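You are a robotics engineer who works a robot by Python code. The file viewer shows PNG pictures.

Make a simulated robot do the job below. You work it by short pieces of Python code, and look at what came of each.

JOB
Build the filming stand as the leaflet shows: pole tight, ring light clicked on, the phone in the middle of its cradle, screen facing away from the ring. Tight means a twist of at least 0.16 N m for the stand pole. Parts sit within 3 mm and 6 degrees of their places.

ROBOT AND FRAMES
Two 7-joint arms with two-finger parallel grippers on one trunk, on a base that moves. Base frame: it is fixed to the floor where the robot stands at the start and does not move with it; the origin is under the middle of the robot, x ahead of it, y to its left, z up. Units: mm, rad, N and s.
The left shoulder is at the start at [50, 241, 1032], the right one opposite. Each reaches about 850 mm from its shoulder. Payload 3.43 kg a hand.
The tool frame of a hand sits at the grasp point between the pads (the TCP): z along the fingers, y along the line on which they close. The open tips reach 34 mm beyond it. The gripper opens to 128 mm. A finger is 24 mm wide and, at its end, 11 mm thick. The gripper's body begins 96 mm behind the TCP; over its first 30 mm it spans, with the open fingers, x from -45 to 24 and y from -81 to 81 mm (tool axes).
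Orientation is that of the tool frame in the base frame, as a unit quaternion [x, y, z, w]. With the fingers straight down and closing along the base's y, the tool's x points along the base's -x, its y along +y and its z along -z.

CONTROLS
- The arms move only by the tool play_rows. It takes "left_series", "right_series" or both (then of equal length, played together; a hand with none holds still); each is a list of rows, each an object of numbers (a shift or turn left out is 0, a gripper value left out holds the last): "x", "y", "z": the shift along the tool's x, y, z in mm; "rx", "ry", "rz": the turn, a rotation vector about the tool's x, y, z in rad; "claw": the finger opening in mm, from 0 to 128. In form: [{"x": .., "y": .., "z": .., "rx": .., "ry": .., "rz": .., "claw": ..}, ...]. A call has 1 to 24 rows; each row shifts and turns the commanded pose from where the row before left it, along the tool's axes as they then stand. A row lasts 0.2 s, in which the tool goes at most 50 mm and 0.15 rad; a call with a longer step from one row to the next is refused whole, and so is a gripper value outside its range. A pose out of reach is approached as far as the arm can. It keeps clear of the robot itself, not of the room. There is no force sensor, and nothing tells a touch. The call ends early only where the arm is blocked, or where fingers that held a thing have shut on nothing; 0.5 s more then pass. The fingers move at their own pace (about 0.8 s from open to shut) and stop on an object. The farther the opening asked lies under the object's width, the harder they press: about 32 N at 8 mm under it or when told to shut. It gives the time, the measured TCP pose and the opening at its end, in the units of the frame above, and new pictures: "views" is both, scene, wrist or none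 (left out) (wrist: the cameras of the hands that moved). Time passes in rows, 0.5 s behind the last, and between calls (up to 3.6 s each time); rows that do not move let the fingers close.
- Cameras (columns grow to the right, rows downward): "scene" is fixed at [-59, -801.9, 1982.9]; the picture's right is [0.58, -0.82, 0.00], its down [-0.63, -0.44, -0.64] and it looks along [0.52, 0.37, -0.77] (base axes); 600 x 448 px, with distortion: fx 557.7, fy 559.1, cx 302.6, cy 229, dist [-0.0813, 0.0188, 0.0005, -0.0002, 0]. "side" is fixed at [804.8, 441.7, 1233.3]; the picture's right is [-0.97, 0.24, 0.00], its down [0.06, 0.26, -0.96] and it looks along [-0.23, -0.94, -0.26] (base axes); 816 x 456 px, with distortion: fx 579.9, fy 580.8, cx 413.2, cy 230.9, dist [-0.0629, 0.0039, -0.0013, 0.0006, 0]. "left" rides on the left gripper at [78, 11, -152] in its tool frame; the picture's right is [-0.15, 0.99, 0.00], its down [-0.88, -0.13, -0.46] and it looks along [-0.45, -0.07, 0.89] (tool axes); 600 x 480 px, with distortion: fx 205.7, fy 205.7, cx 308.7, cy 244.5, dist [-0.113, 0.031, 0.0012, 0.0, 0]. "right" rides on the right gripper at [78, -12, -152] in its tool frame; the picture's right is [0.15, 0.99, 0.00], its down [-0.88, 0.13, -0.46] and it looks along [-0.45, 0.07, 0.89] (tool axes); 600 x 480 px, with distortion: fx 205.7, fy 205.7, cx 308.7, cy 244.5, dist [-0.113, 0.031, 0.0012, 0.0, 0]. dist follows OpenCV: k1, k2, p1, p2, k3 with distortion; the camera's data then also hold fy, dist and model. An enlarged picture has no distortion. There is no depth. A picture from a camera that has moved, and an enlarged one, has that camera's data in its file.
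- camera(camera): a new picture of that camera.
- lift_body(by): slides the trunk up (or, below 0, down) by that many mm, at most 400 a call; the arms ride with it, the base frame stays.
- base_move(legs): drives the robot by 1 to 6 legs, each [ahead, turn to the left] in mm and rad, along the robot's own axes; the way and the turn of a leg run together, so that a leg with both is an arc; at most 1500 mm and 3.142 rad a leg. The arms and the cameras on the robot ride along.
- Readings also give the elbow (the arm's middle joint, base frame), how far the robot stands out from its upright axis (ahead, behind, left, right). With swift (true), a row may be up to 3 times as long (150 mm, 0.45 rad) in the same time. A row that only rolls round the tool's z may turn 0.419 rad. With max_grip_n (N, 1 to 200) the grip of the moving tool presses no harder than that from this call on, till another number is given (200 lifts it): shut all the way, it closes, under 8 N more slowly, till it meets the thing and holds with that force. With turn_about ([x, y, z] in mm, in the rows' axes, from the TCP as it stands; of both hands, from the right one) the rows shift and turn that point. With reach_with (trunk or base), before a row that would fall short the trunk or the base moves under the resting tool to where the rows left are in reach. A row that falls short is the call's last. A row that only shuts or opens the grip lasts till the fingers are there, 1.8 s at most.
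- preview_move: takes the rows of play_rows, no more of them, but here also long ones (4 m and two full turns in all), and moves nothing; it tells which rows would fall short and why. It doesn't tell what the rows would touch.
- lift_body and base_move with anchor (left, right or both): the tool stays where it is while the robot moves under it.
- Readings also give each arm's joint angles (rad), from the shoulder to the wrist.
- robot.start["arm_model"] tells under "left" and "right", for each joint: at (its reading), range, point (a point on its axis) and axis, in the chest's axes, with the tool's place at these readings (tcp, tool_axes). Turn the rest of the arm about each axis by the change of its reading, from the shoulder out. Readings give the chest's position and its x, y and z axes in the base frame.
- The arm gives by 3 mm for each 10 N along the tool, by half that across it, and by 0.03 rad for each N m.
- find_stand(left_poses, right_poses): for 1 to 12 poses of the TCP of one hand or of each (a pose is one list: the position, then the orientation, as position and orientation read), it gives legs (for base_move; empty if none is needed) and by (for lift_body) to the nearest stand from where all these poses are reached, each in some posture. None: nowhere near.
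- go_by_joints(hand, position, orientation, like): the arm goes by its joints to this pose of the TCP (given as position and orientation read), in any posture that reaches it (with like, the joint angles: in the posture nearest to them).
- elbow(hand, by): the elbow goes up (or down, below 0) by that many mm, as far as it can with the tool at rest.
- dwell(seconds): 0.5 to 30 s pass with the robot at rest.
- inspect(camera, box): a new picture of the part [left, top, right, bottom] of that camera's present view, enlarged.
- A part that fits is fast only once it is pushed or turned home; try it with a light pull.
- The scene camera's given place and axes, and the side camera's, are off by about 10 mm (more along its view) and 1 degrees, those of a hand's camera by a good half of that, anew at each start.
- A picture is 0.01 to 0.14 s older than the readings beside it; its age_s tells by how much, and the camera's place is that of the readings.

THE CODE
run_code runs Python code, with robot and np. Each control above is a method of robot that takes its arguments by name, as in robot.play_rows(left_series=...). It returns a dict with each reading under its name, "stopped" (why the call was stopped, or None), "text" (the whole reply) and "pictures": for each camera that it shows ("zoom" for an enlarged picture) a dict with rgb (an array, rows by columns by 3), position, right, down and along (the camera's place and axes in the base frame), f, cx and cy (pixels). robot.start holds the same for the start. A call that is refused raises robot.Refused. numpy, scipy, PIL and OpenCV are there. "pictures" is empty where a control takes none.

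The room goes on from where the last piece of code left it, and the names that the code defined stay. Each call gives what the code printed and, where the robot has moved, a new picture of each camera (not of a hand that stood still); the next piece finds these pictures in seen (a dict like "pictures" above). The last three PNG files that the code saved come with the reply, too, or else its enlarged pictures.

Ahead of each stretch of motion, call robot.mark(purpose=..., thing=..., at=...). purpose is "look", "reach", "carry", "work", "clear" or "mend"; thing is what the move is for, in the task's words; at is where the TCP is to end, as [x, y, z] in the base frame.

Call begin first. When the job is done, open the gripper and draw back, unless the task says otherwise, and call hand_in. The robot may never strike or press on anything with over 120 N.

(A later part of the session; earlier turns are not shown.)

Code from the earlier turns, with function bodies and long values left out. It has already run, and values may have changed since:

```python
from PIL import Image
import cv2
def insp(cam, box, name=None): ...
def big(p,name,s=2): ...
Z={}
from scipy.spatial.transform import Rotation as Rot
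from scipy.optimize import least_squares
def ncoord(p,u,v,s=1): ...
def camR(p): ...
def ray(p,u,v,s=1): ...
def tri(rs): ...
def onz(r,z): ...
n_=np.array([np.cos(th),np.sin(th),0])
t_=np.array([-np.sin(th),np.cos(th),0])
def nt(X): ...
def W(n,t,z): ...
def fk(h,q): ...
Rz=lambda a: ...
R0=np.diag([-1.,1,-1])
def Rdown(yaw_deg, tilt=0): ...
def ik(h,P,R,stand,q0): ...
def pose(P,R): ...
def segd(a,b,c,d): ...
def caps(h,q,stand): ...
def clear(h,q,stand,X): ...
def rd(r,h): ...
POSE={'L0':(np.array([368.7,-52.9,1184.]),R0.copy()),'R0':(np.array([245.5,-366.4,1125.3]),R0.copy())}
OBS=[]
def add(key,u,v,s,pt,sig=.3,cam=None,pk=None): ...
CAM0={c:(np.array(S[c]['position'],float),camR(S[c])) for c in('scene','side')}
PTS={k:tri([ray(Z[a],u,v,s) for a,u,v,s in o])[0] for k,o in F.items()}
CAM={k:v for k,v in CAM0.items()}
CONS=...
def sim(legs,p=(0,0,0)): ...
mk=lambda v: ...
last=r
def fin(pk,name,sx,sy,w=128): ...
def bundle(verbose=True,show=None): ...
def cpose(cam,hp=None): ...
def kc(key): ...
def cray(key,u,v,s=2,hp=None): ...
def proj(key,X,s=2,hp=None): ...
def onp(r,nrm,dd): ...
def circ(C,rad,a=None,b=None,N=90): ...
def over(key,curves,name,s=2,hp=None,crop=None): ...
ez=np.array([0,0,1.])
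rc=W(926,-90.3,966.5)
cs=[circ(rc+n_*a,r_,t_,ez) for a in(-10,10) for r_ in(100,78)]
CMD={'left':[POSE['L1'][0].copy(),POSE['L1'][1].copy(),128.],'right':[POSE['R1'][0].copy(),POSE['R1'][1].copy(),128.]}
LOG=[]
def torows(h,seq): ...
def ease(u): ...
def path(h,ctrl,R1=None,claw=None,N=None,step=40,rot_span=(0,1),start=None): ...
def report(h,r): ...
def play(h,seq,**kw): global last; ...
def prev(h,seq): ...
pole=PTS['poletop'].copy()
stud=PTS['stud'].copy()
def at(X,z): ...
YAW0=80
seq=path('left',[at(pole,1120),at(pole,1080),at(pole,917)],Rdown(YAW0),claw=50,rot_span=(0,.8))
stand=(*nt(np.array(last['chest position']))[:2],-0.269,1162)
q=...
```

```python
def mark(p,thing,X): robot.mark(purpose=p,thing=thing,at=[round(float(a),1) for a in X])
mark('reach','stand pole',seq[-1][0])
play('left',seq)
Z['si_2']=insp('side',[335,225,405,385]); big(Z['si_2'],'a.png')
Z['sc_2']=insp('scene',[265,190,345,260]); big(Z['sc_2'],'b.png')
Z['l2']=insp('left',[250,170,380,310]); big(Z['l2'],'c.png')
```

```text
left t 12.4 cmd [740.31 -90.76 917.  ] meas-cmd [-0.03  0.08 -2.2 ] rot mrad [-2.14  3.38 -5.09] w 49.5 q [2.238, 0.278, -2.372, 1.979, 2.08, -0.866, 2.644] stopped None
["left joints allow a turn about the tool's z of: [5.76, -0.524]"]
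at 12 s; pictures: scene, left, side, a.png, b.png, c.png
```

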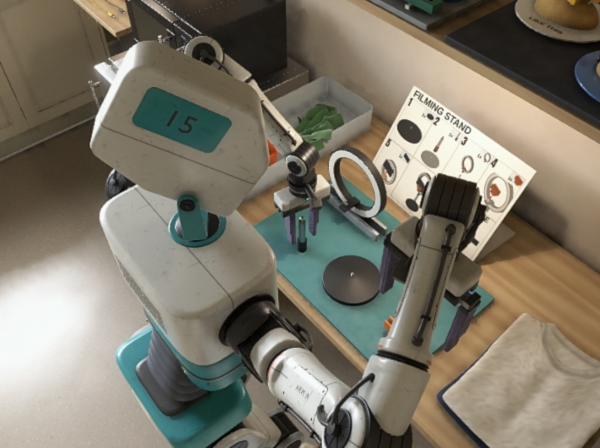

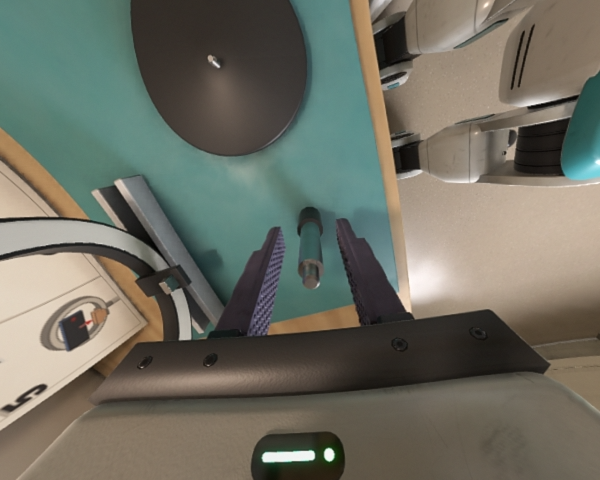

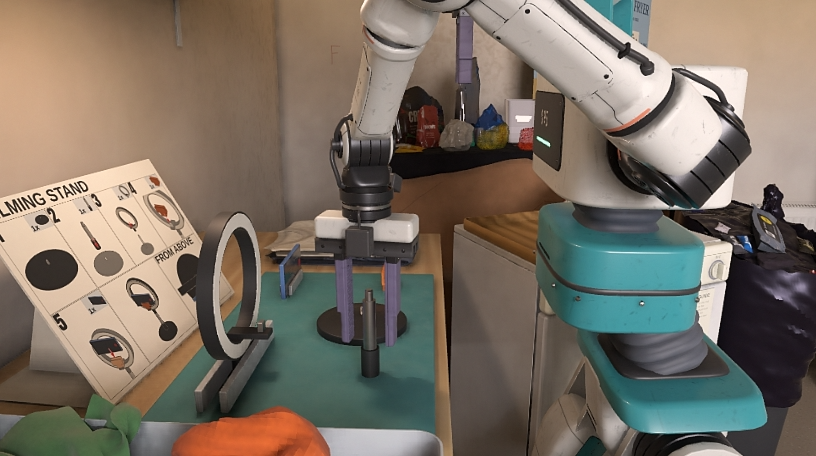

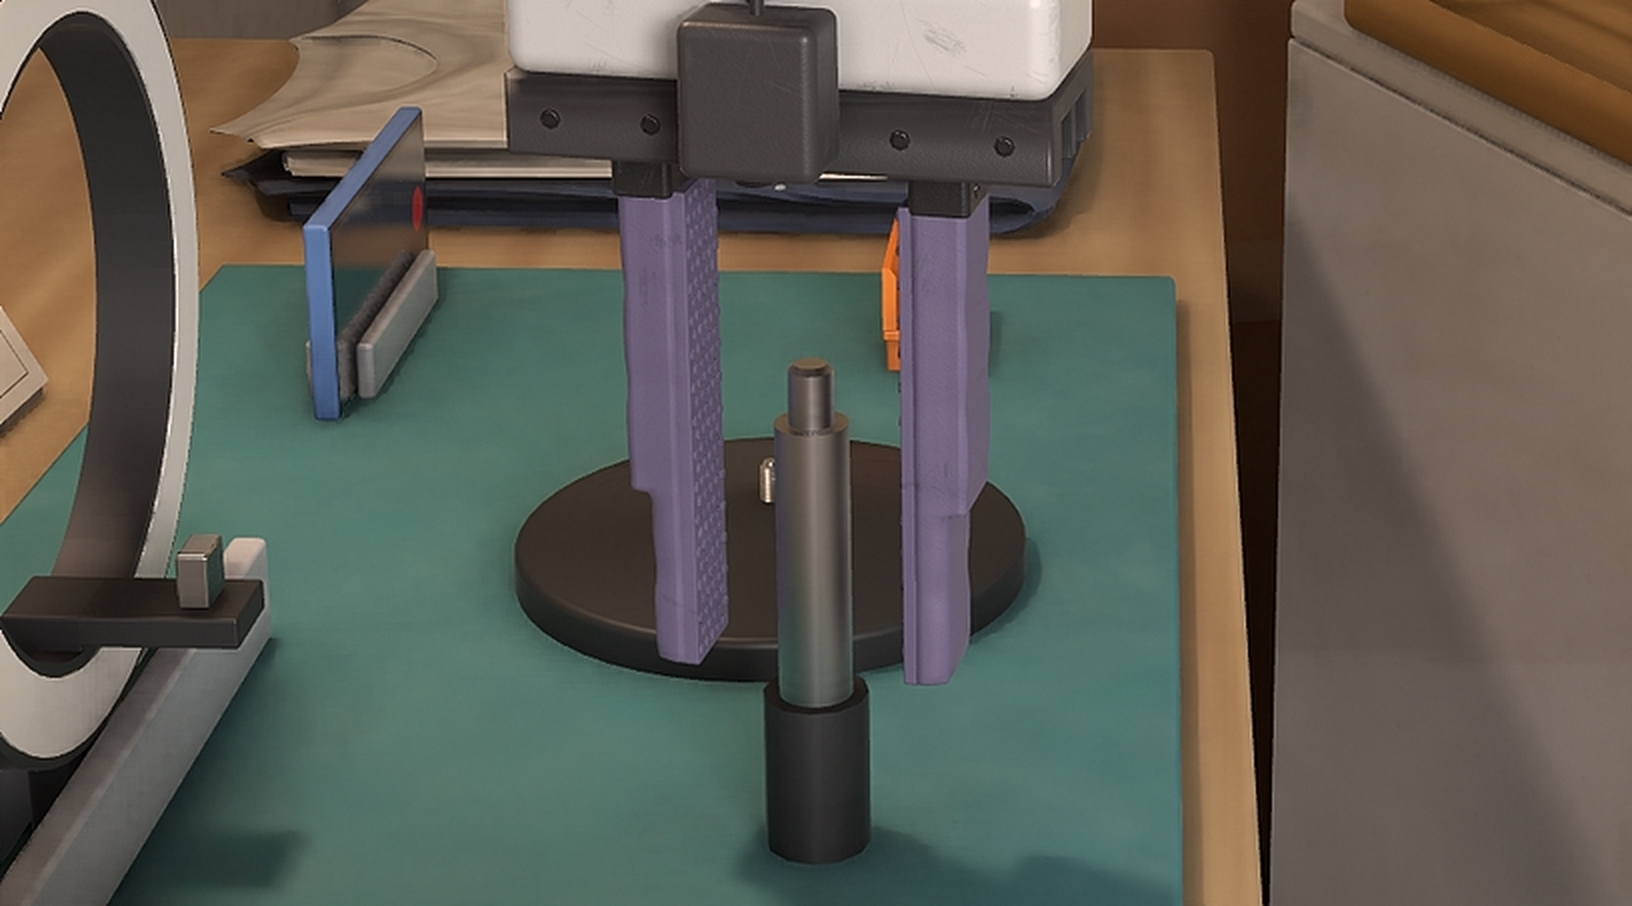

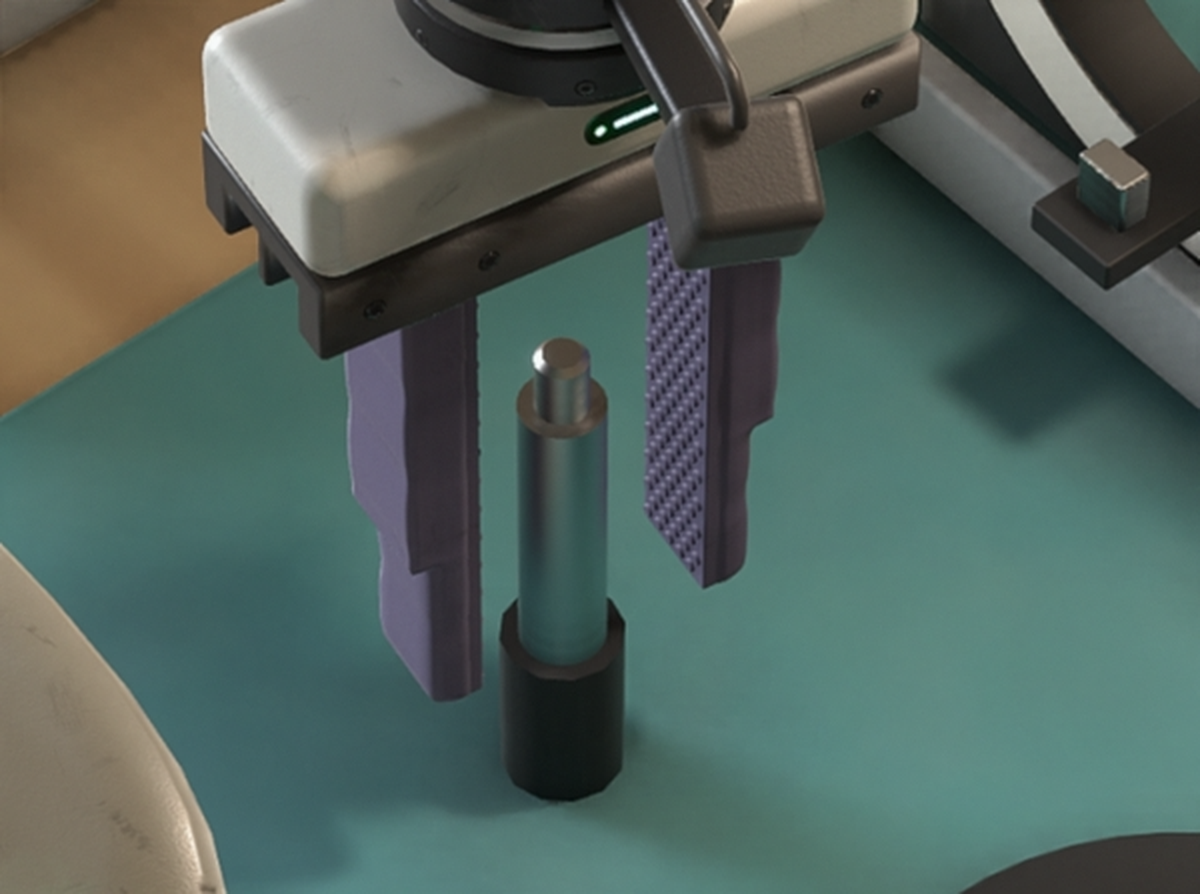

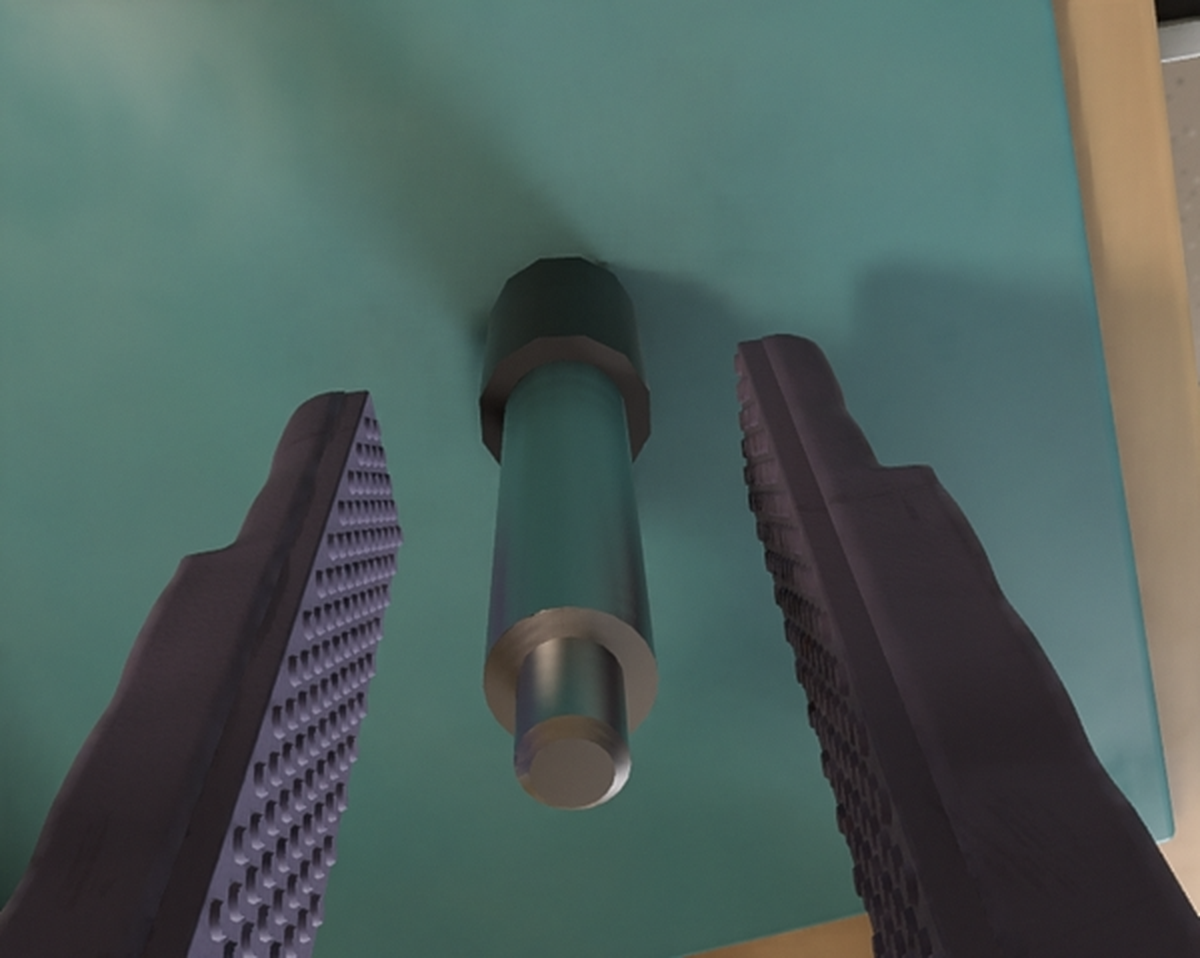

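```python
def now(h,pr=True):
    r=robot.camera(camera=h); p=r['pictures'][h]
    Rc=camR(p)@CAM0[h][1].T; Pc=p['position']-Rc@CAM0[h][0]
    if pr: print('by cam: meas-cmd',nt(Pc-CMD[h][0]),Rot.from_matrix(CMD[h][1].T@Rc).as_rotvec()*1000)
    if h+'_position' in r:
        if pr: report(h,r)
        P,R=rd(r,h); return (P+Pc)/2, Rot.from_matrix(np.array([R,Rc])).mean().as_matrix()
    return Pc,Rc
POSE['L2']=now('left')
add('l2',570,773,2,('w','poletop'),.15,'left','L2')
for u,v,sx,sy in [(369,391,1,-1),(738,343,1,1)]: add('l2',u,v,2,fin('L2','Tpad',sx,sy,49.6),.25,'left','L2')
for u,v,sx,sy in [(705,589,1,-1),(645,512,-1,-1),(482,688,1,1)]: add('sc_2',u,v,2,fin('L2','Tpad',sx,sy,49.6),.3)
for u,v,sx,sy in [(700,664,-1,-1),(727,622,1,-1),(904,683,-1,1)]: add('si_2',u,v,2,fin('L2','Tpad',sx,sy,49.6),.3)
add('sc_2',562,355,2,('w','poletop'),.2)
Z['l2b']=insp('left',[170,25,260,100]); big(Z['l2b'],'a.png')
Z['l2c']=insp('left',[120,240,220,320]); big(Z['l2c'],'b.png')
bundle(show=['poletop','stud','tab','Tpad'])
print(PQ['L2'][1].T@(at(PTS['poletop'],915)-PQ['L2'][0]),PQ['L2'][1].T@ez*1000)
print(proj('l2b',PTS['stud'],2,PQ['L2']),proj('l2c',PTS['tab'],2,PQ['L2']))
```

```text
by cam: meas-cmd [-0.35 -0.81 -1.36] [-1.77  5.66 -5.82]
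scene [ 1.5  -3.66 10.22  1.47 -3.55 -5.98] +- [1.02 1.41 1.35 1.19 0.96 0.94]
side [-3.99 -1.2  -1.17 -6.55  5.74 10.16] +- [0.95 0.79 0.92 0.87 0.92 1.02]
left [  1.55  -0.61   9.03   3.1    1.61 -10.36] +- [0.36 0.32 0.5  1.44 1.54 1.27]
right [  2.59  -1.44 -11.88  -1.92   4.13   3.92] +- [0.53 0.46 1.02 1.78 1.75 1.67]
poletop [739.7  -91.24 956.84] +- [0.39 0.39 0.53]
stud [ 770.34 -250.67  865.65] +- [0.48 0.47 0.62]
tab [889.17 -90.81 907.67] +- [0.51 0.5  0.64]
Tpad [11.63  0.79 34.13] +- [0.09 0.11 0.35]
L0 [ 0.15 -0.14 -0.01  0.16 -0.05  0.36]
R0 [-0.25  0.16 -0.02 -0.13 -0.19 -0.15]
L1 [-0.14 -0.19 -0.65 -0.51  0.4   0.42]
R1 [-0.    0.04  0.2   0.18  0.17 -0.11]
L2 [ 0.25  0.15  0.35 -0.04 -0.16 -0.02]
  res r1_a ('w', 'ph_L') [-0.64  0.19]
[-0.05  0.47  1.  ] [   5.63    1.62 -999.98]
[[552.23 421.05]] [[574.56 552.77]]
at 12 s; pictures: a.png, b.png
```

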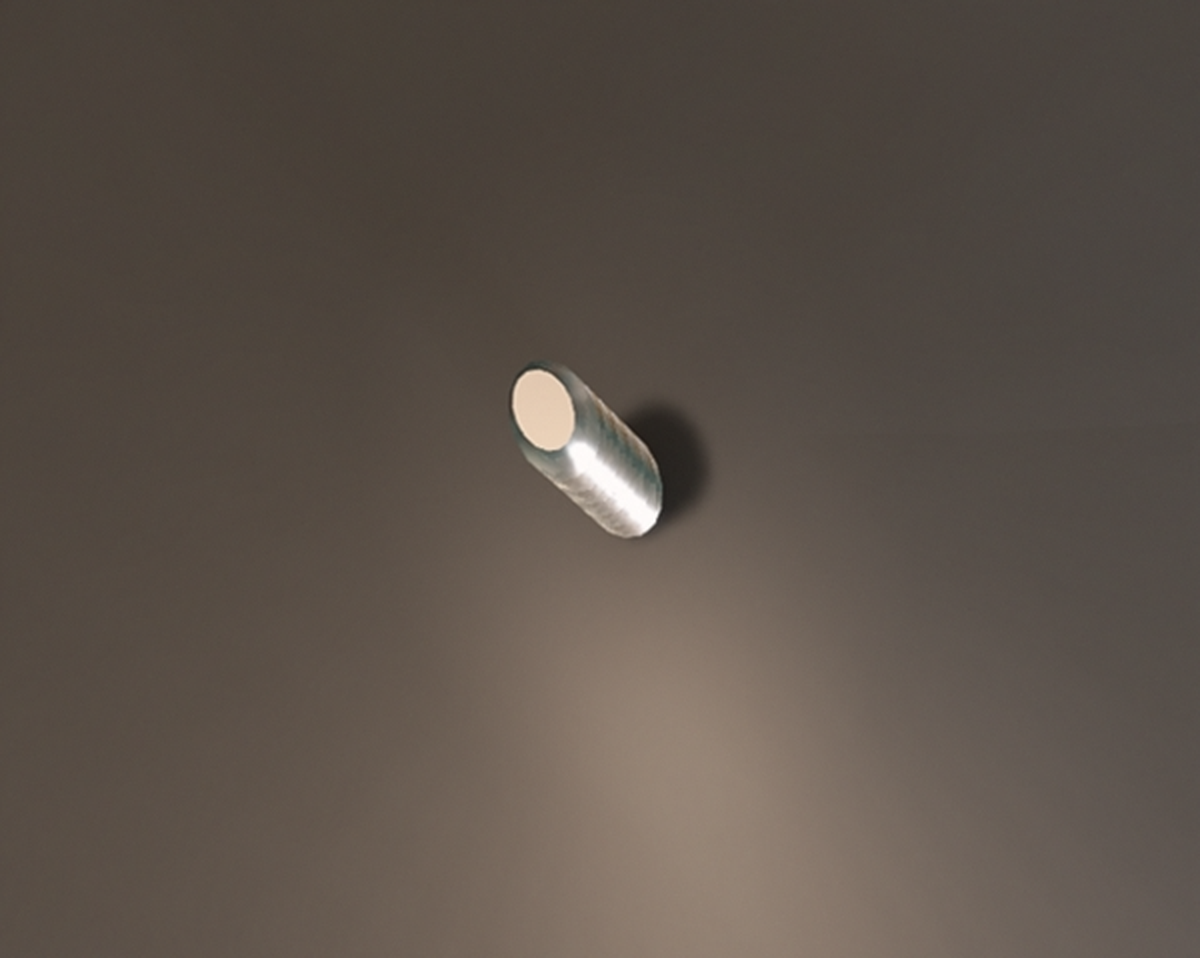

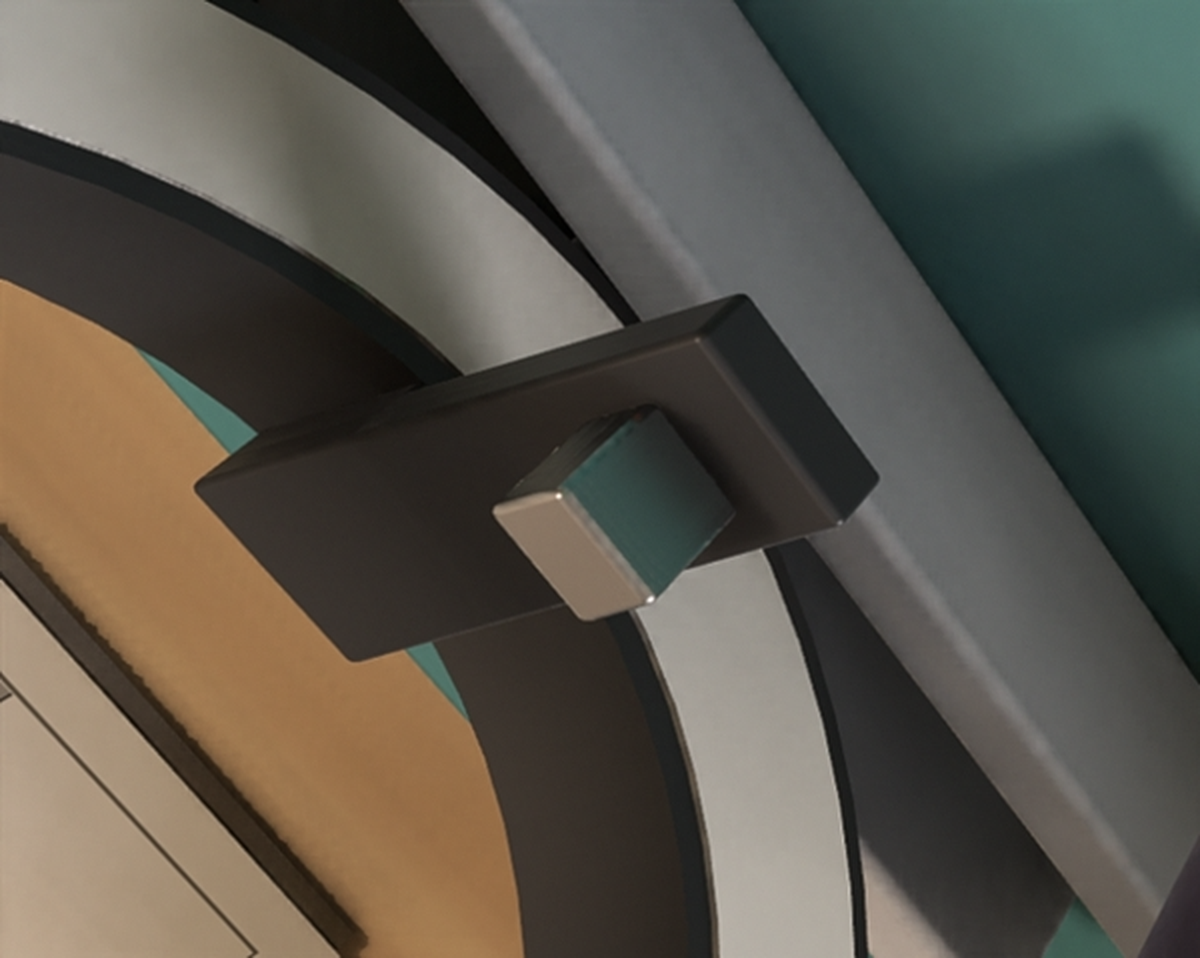

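```python
add('l2b',543,409,2,('w','stud'),.2,'left','L2'); add('l2c',574,556,2,('w','tab'),.2,'left','L2')
bundle(show=['poletop','stud','tab','Tpad'])
stud=PTS['stud'].copy()
def hold(h,claw=None,n=1): return [(CMD[h][0].copy(),CMD[h][1].copy(),claw)]+[(CMD[h][0].copy(),CMD[h][1].copy(),None)]*(n-1)
r=play('left',hold('left',0))
assert 13<r['left_width']<20
seq=path('left',[at(pole,995),at(stud,995),at(stud,957)],step=25)
mark('carry','stand pole',seq[-1][0])
play('left',seq)
Z['si_3']=insp('side',[325,255,400,330]); big(Z['si_3'],'a.png')
Z['sc_3']=insp('scene',[315,225,395,290]); big(Z['sc_3'],'b.png')
Z['l3']=insp('left',[250,170,380,310]); big(Z['l3'],'c.png')
hp=now('left')
```

```text
scene [ 1.43 -3.73 10.14  1.39 -3.76 -5.78] +- [1.03 1.4  1.34 1.17 0.95 0.93]
side [-4.09 -1.12 -1.21 -6.73  5.53 10.27] +- [0.95 0.79 0.9  0.86 0.89 1.  ]
left [  1.56  -0.6    9.27   3.11   0.94 -10.1 ] +- [0.34 0.31 0.44 1.35 1.47 1.18]
right [  2.58  -1.41 -11.74  -1.82   3.81   3.8 ] +- [0.52 0.46 1.01 1.77 1.73 1.67]
poletop [739.75 -91.29 956.85] +- [0.4  0.38 0.53]
stud [ 770.44 -250.93  865.88] +- [0.42 0.42 0.6 ]
tab [889.2  -90.7  907.77] +- [0.51 0.43 0.59]
Tpad [11.62  0.75 34.09] +- [0.09 0.1  0.35]
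L0 [ 0.11 -0.14 -0.06  0.13 -0.07  0.37]
R0 [-0.23  0.12 -0.03 -0.12 -0.19 -0.14]
L1 [-0.18 -0.18 -0.58 -0.56  0.65  0.62]
R1 [-0.01  0.05  0.25  0.2   0.16 -0.1 ]
L2 [ 0.33  0.17  0.34  0.23 -0.16 -0.31]
  res r1_a ('w', 'ph_L') [-0.65  0.2 ]
left t 13.3 cmd [740.31 -90.76 917.  ] meas-cmd [-0.41 -0.44 -2.2 ] rot mrad [-3.83  2.31 -5.09] w 17.3 q [2.239, 0.274, -2.372, 1.981, 2.079, -0.866, 2.649] stopped None
["left joints allow a turn about the tool's z of: [5.76, -0.524]"]
left t 15.9 cmd [ 770.44 -250.93  957.  ] meas-cmd [0.69 0.55 0.7 ] rot mrad [-2.14  3.38 -5.09] w 17.2 q [2.143, -0.119, -2.152, 1.466, 2.299, -1.096, 2.628] stopped None
["left joints allow a turn about the tool's z of: [5.76, -0.524]"]
by cam: meas-cmd [ 1.37 -0.86  0.17] [ 0.45  5.67 -5.43]
at 16 s; pictures: scene, left, side, a.png, b.png, c.png
```

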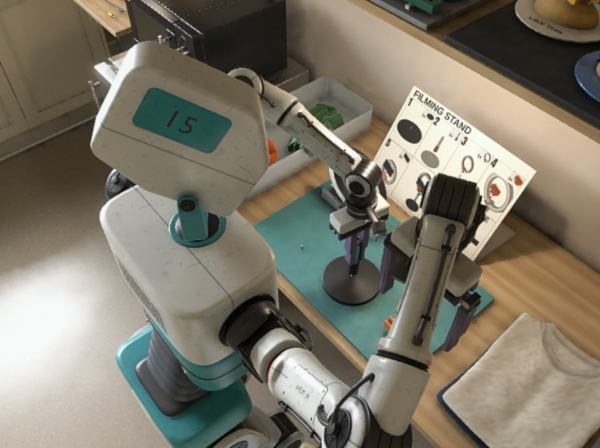

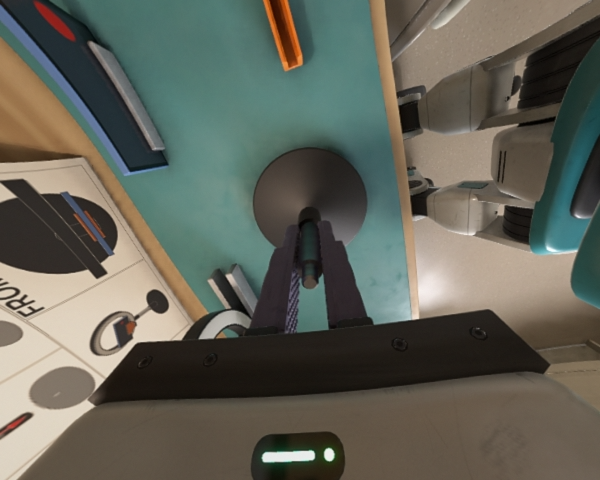

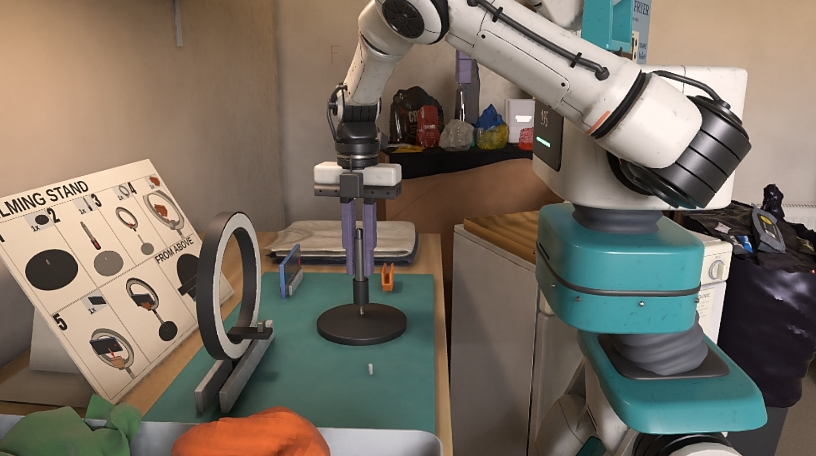

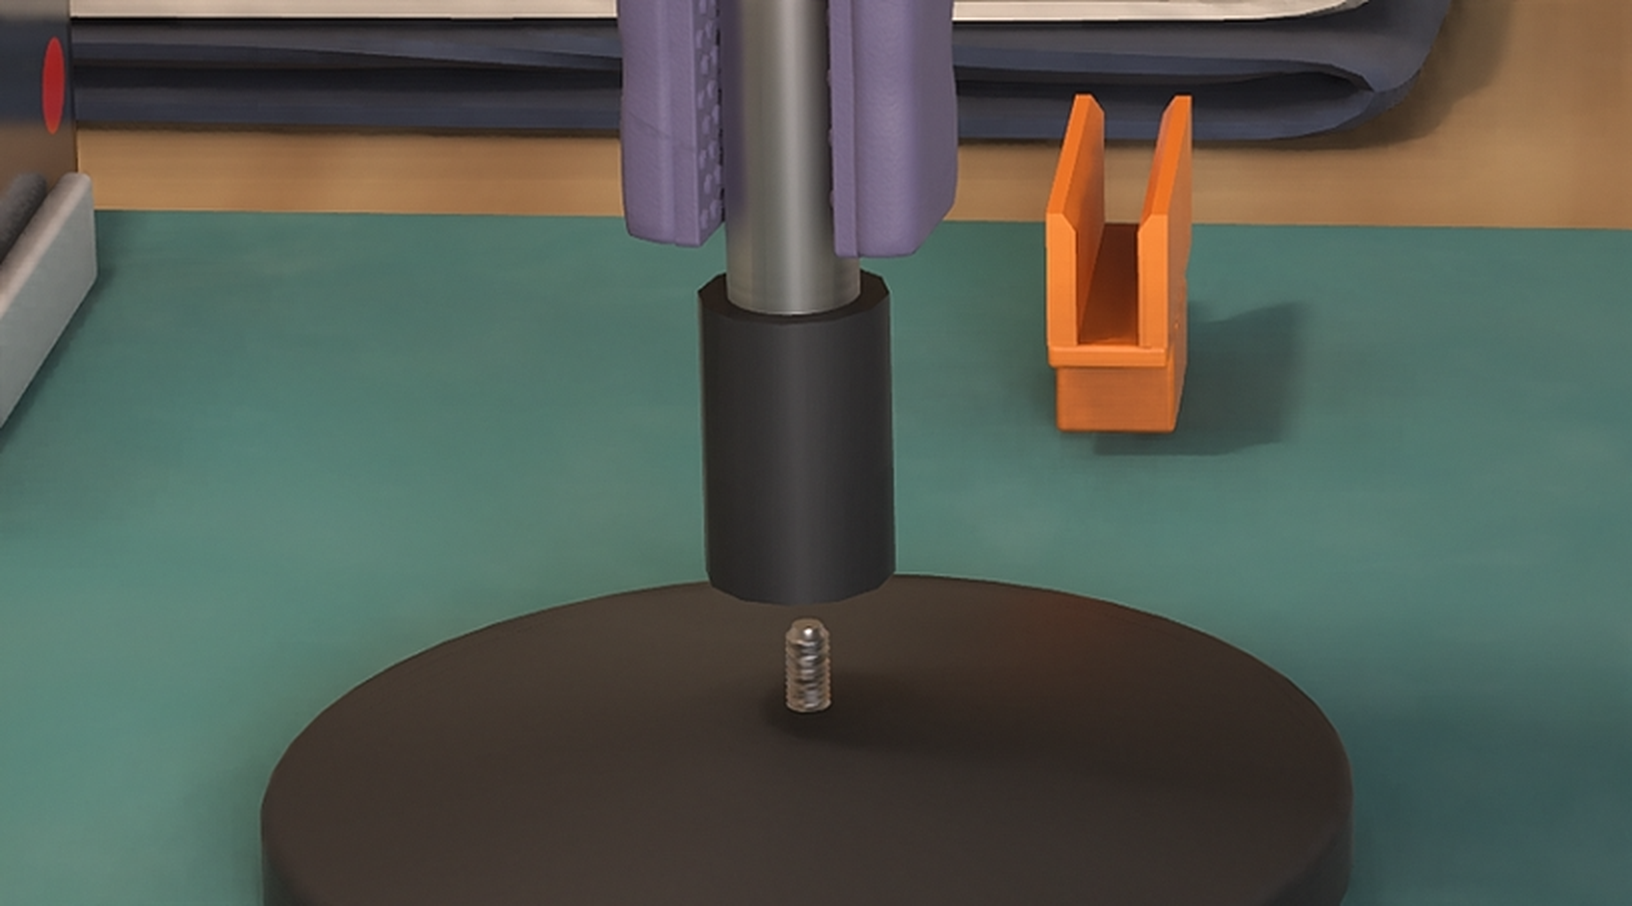

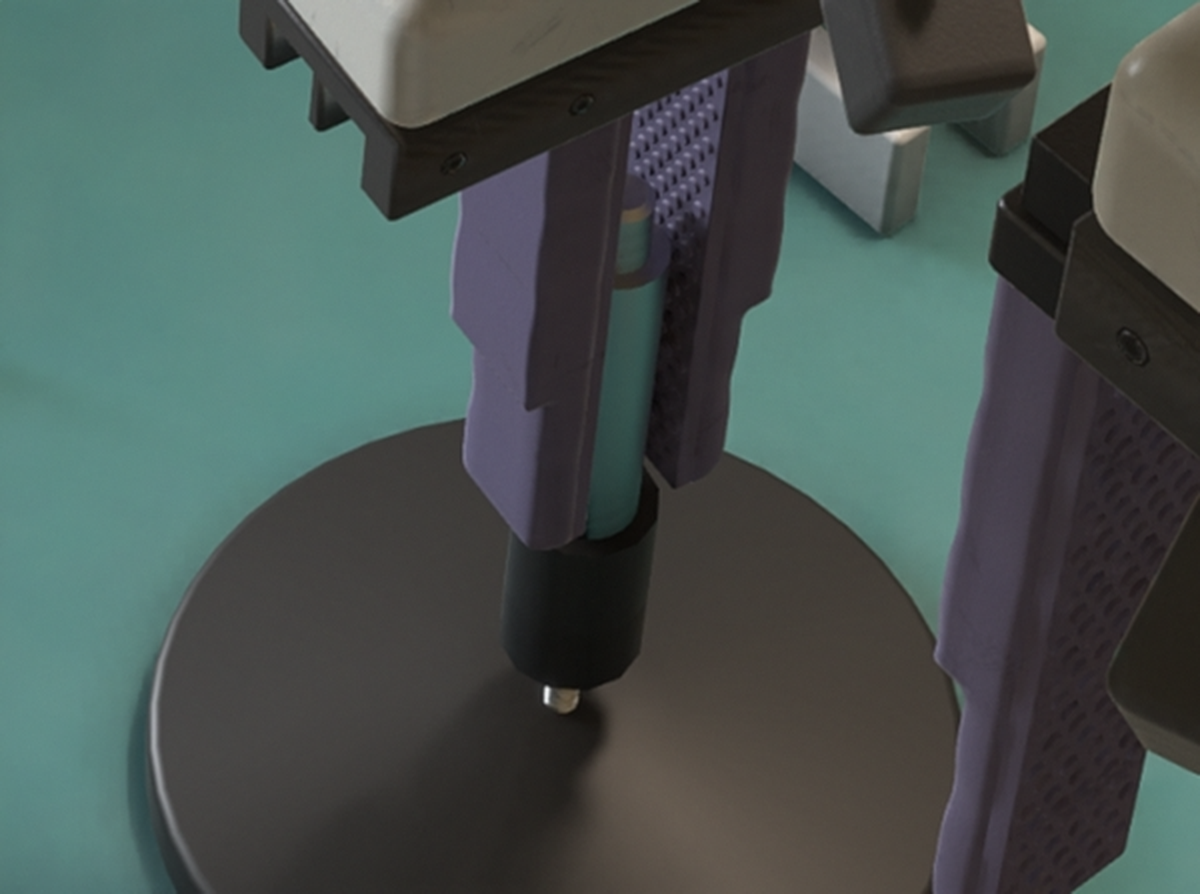

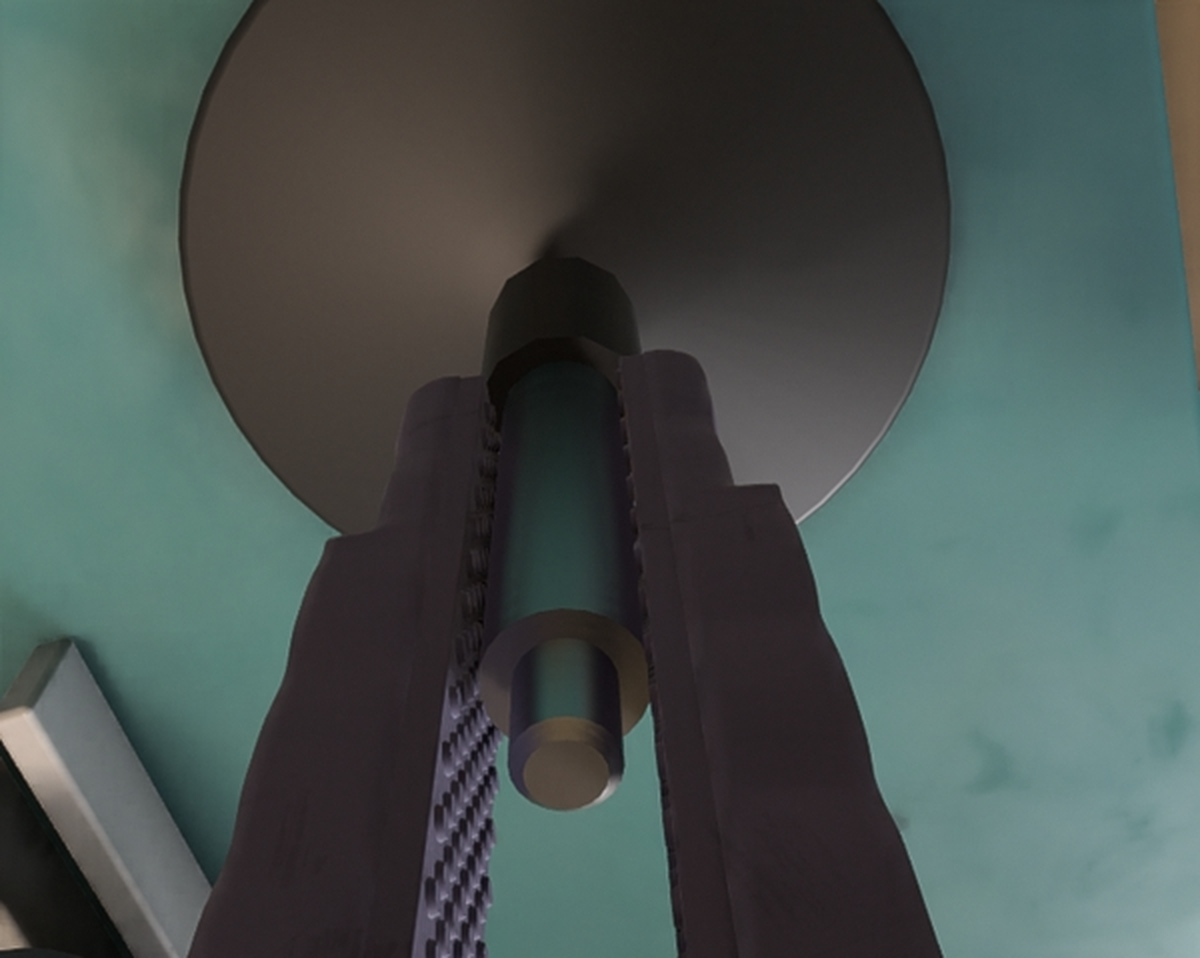

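```python
def xy(rs):
    A=[];b=[]
    for o,d in rs:
        m=np.array([-d[1],d[0]]); m/=np.linalg.norm(m); A.append(m); b.append(m@o[:2])
    return np.r_[np.linalg.lstsq(np.array(A),np.array(b),rcond=None)[0],0]
cb=tri([cray('si_3',801,569),cray('sc_3',572,636)]); st=xy([cray('si_3',808,700),cray('sc_3',561,700)])
print(nt(cb[0]),cb[1],nt(xy([cray('si_3',801,569),cray('sc_3',572,636)])),nt(st))
Z['sc_3b']=insp('scene',[335,250,371,284]); Z['si_3b']=insp('side',[345,275,377,320])
C=cb[0]
cs=[circ(C,13),circ(C+40*ez,13),circ(at(st,854),3)]
over('sc_3b',cs,'a.png');over('si_3b',cs,'b.png')
```

```text
[ 770.99 -251.01  873.71] [0.04, 0.04] [ 771.02 -250.95    0.  ] [ 770.39 -250.69    0.  ]
at 16 s; pictures: a.png, b.png
```

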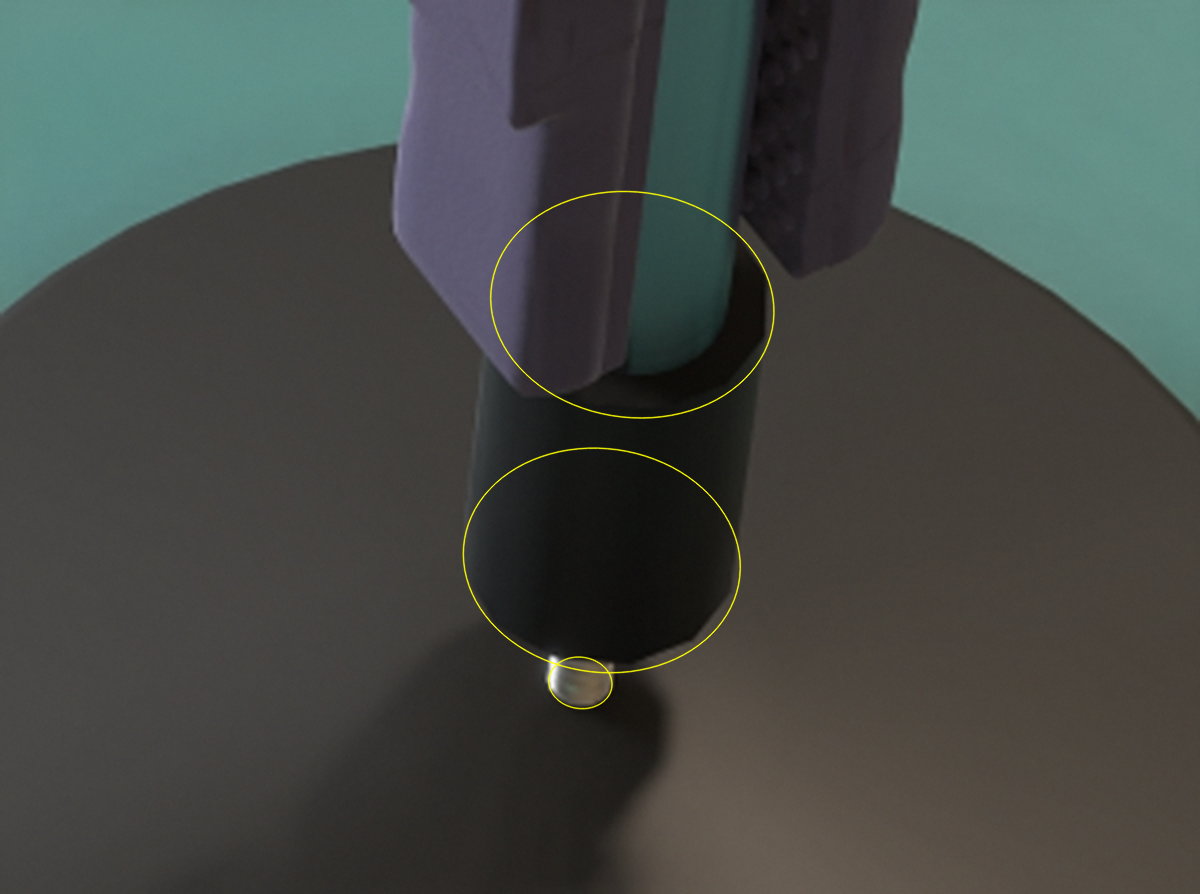

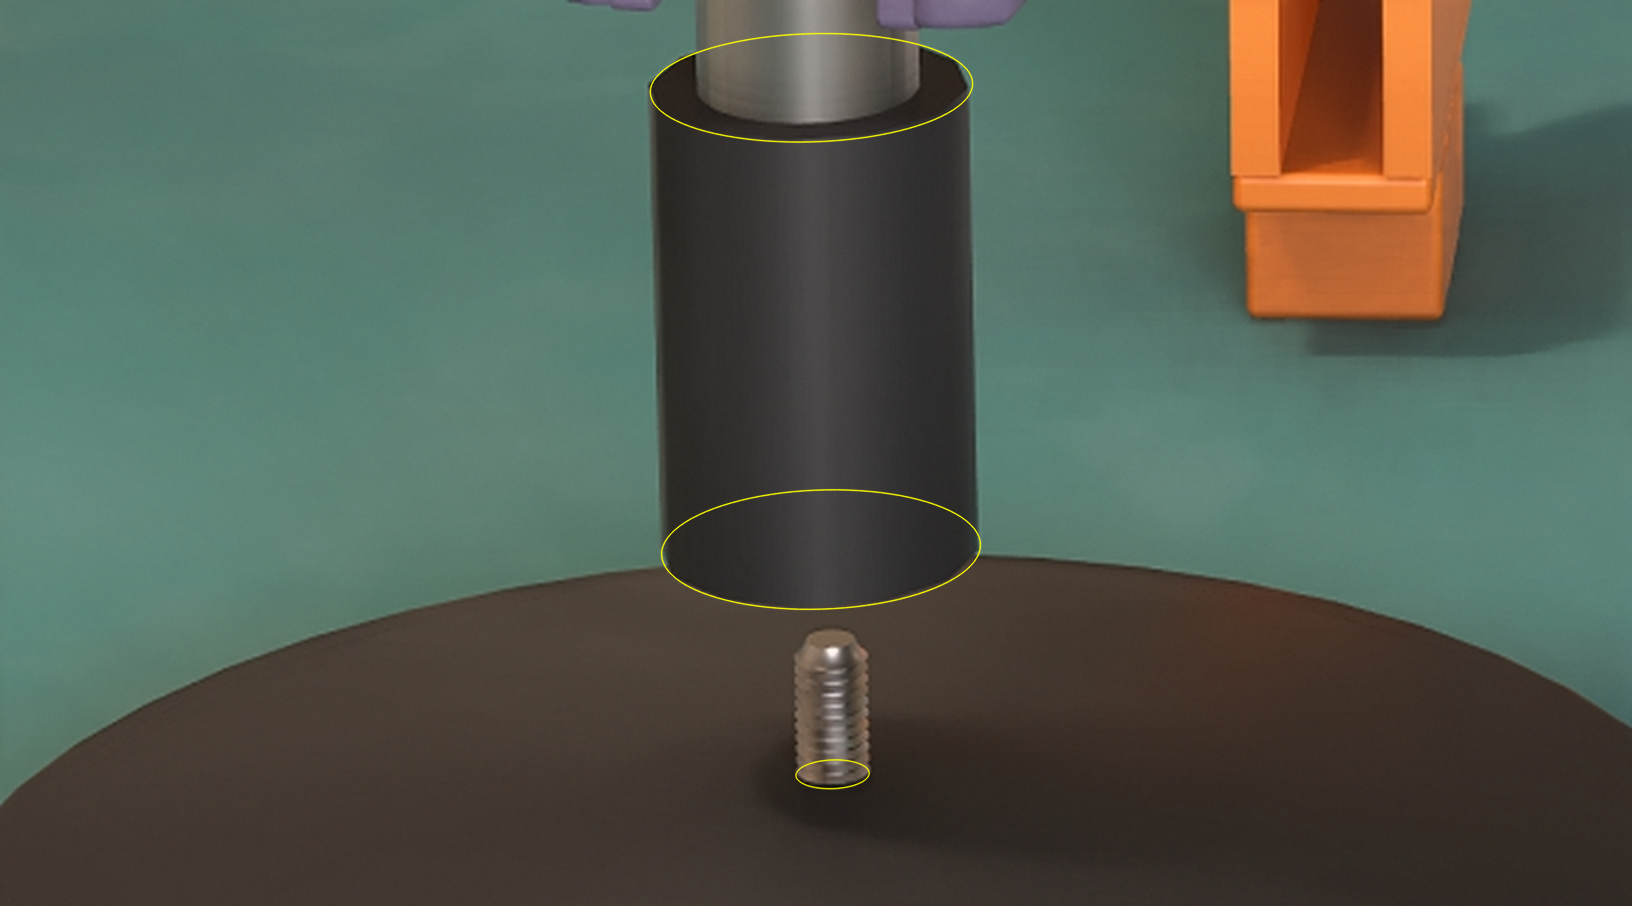

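```python
from scipy.ndimage import map_coordinates, gaussian_filter1d
def prof(key,X,hp=None):
    uv=proj(key,X,1,hp); im=Z[key]['rgb'].astype(float)
    return np.stack([map_coordinates(im[...,c],[uv[:,1],uv[:,0]],order=1,mode='nearest') for c in range(3)],1)
def collar(name='a.png'):
    Z['si_c']=insp('side',[345,275,377,320]); big(Z['si_c'],name,1.5)
    v=CAM['side'][0]-st; v[2]=0; v/=np.linalg.norm(v); w=np.cross(ez,v); zs=np.arange(888,918,.05)
    g=np.mean([prof('si_c',at(st,0)+9*(np.cos(a)*v+np.sin(a)*w)+zs[:,None]*ez).mean(1) for a in np.linspace(-.4,.4,15)],0)
    d=gaussian_filter1d(g,4,order=1); z=zs[d.argmax()]-40; print('collar bottom z',round(z,2)); return z
collar()
P=CMD['left'][0]+W(-.65,.1,0)
mark('carry','stand pole',at(P,944))
play('left',path('left',[at(P,953),at(P,944)],N=4))
collar()
```

```text
collar bottom z 874.0
left t 17.2 cmd [ 769.79 -250.83  944.  ] meas-cmd [0.61 0.46 0.7 ] rot mrad [-2.14  3.38 -5.09] w 17.2 q [2.121, -0.127, -2.164, 1.47, 2.281, -1.072, 2.641] stopped None
["left joints allow a turn about the tool's z of: [5.76, -0.524]"]
collar bottom z 861.2
at 17 s; pictures: scene, left, side, a.png
```

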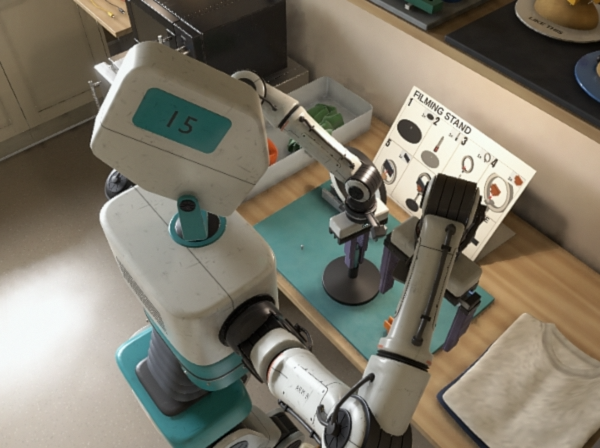

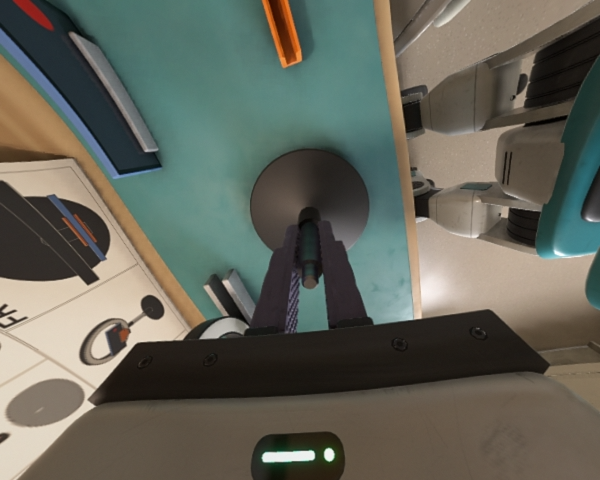

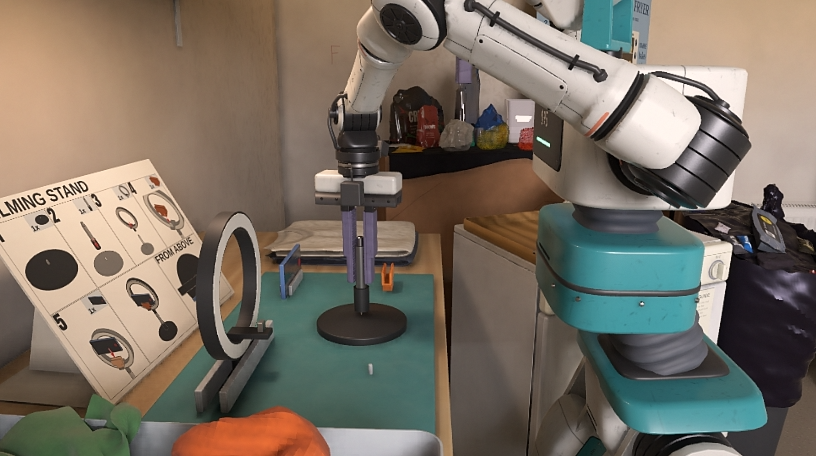

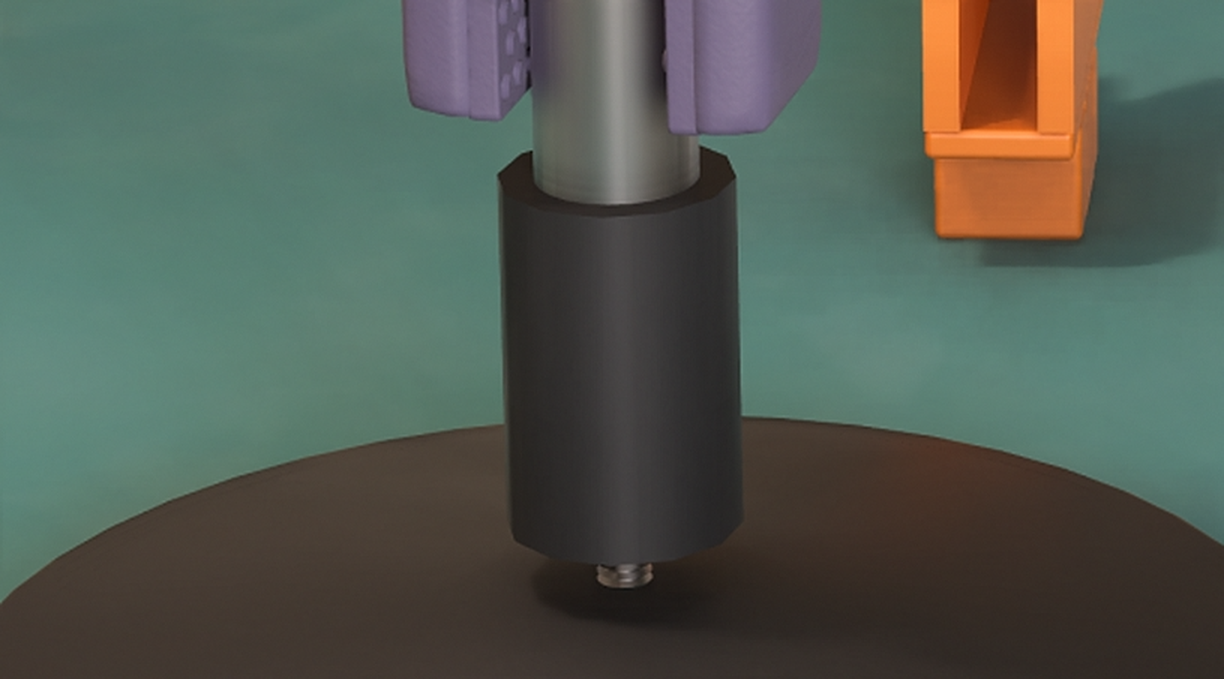

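```python
mark('carry','stand pole',at(P,938.5))
play('left',path('left',[at(P,938.5)],N=3))
collar(); hp=now('left')
```

```text
left t 17.9 cmd [ 769.79 -250.83  938.5 ] meas-cmd [1.24 0.42 3.  ] rot mrad [-0.45  4.45 -5.09] w 17.2 q [2.117, -0.129, -2.168, 1.471, 2.274, -1.065, 2.644] stopped None
["left joints allow a turn about the tool's z of: [5.76, -0.349]"]
collar bottom z 858.1
by cam: meas-cmd [1.74 0.59 4.42] [ 1.02  3.8  -6.43]
at 18 s; pictures: scene, side, a.png
```

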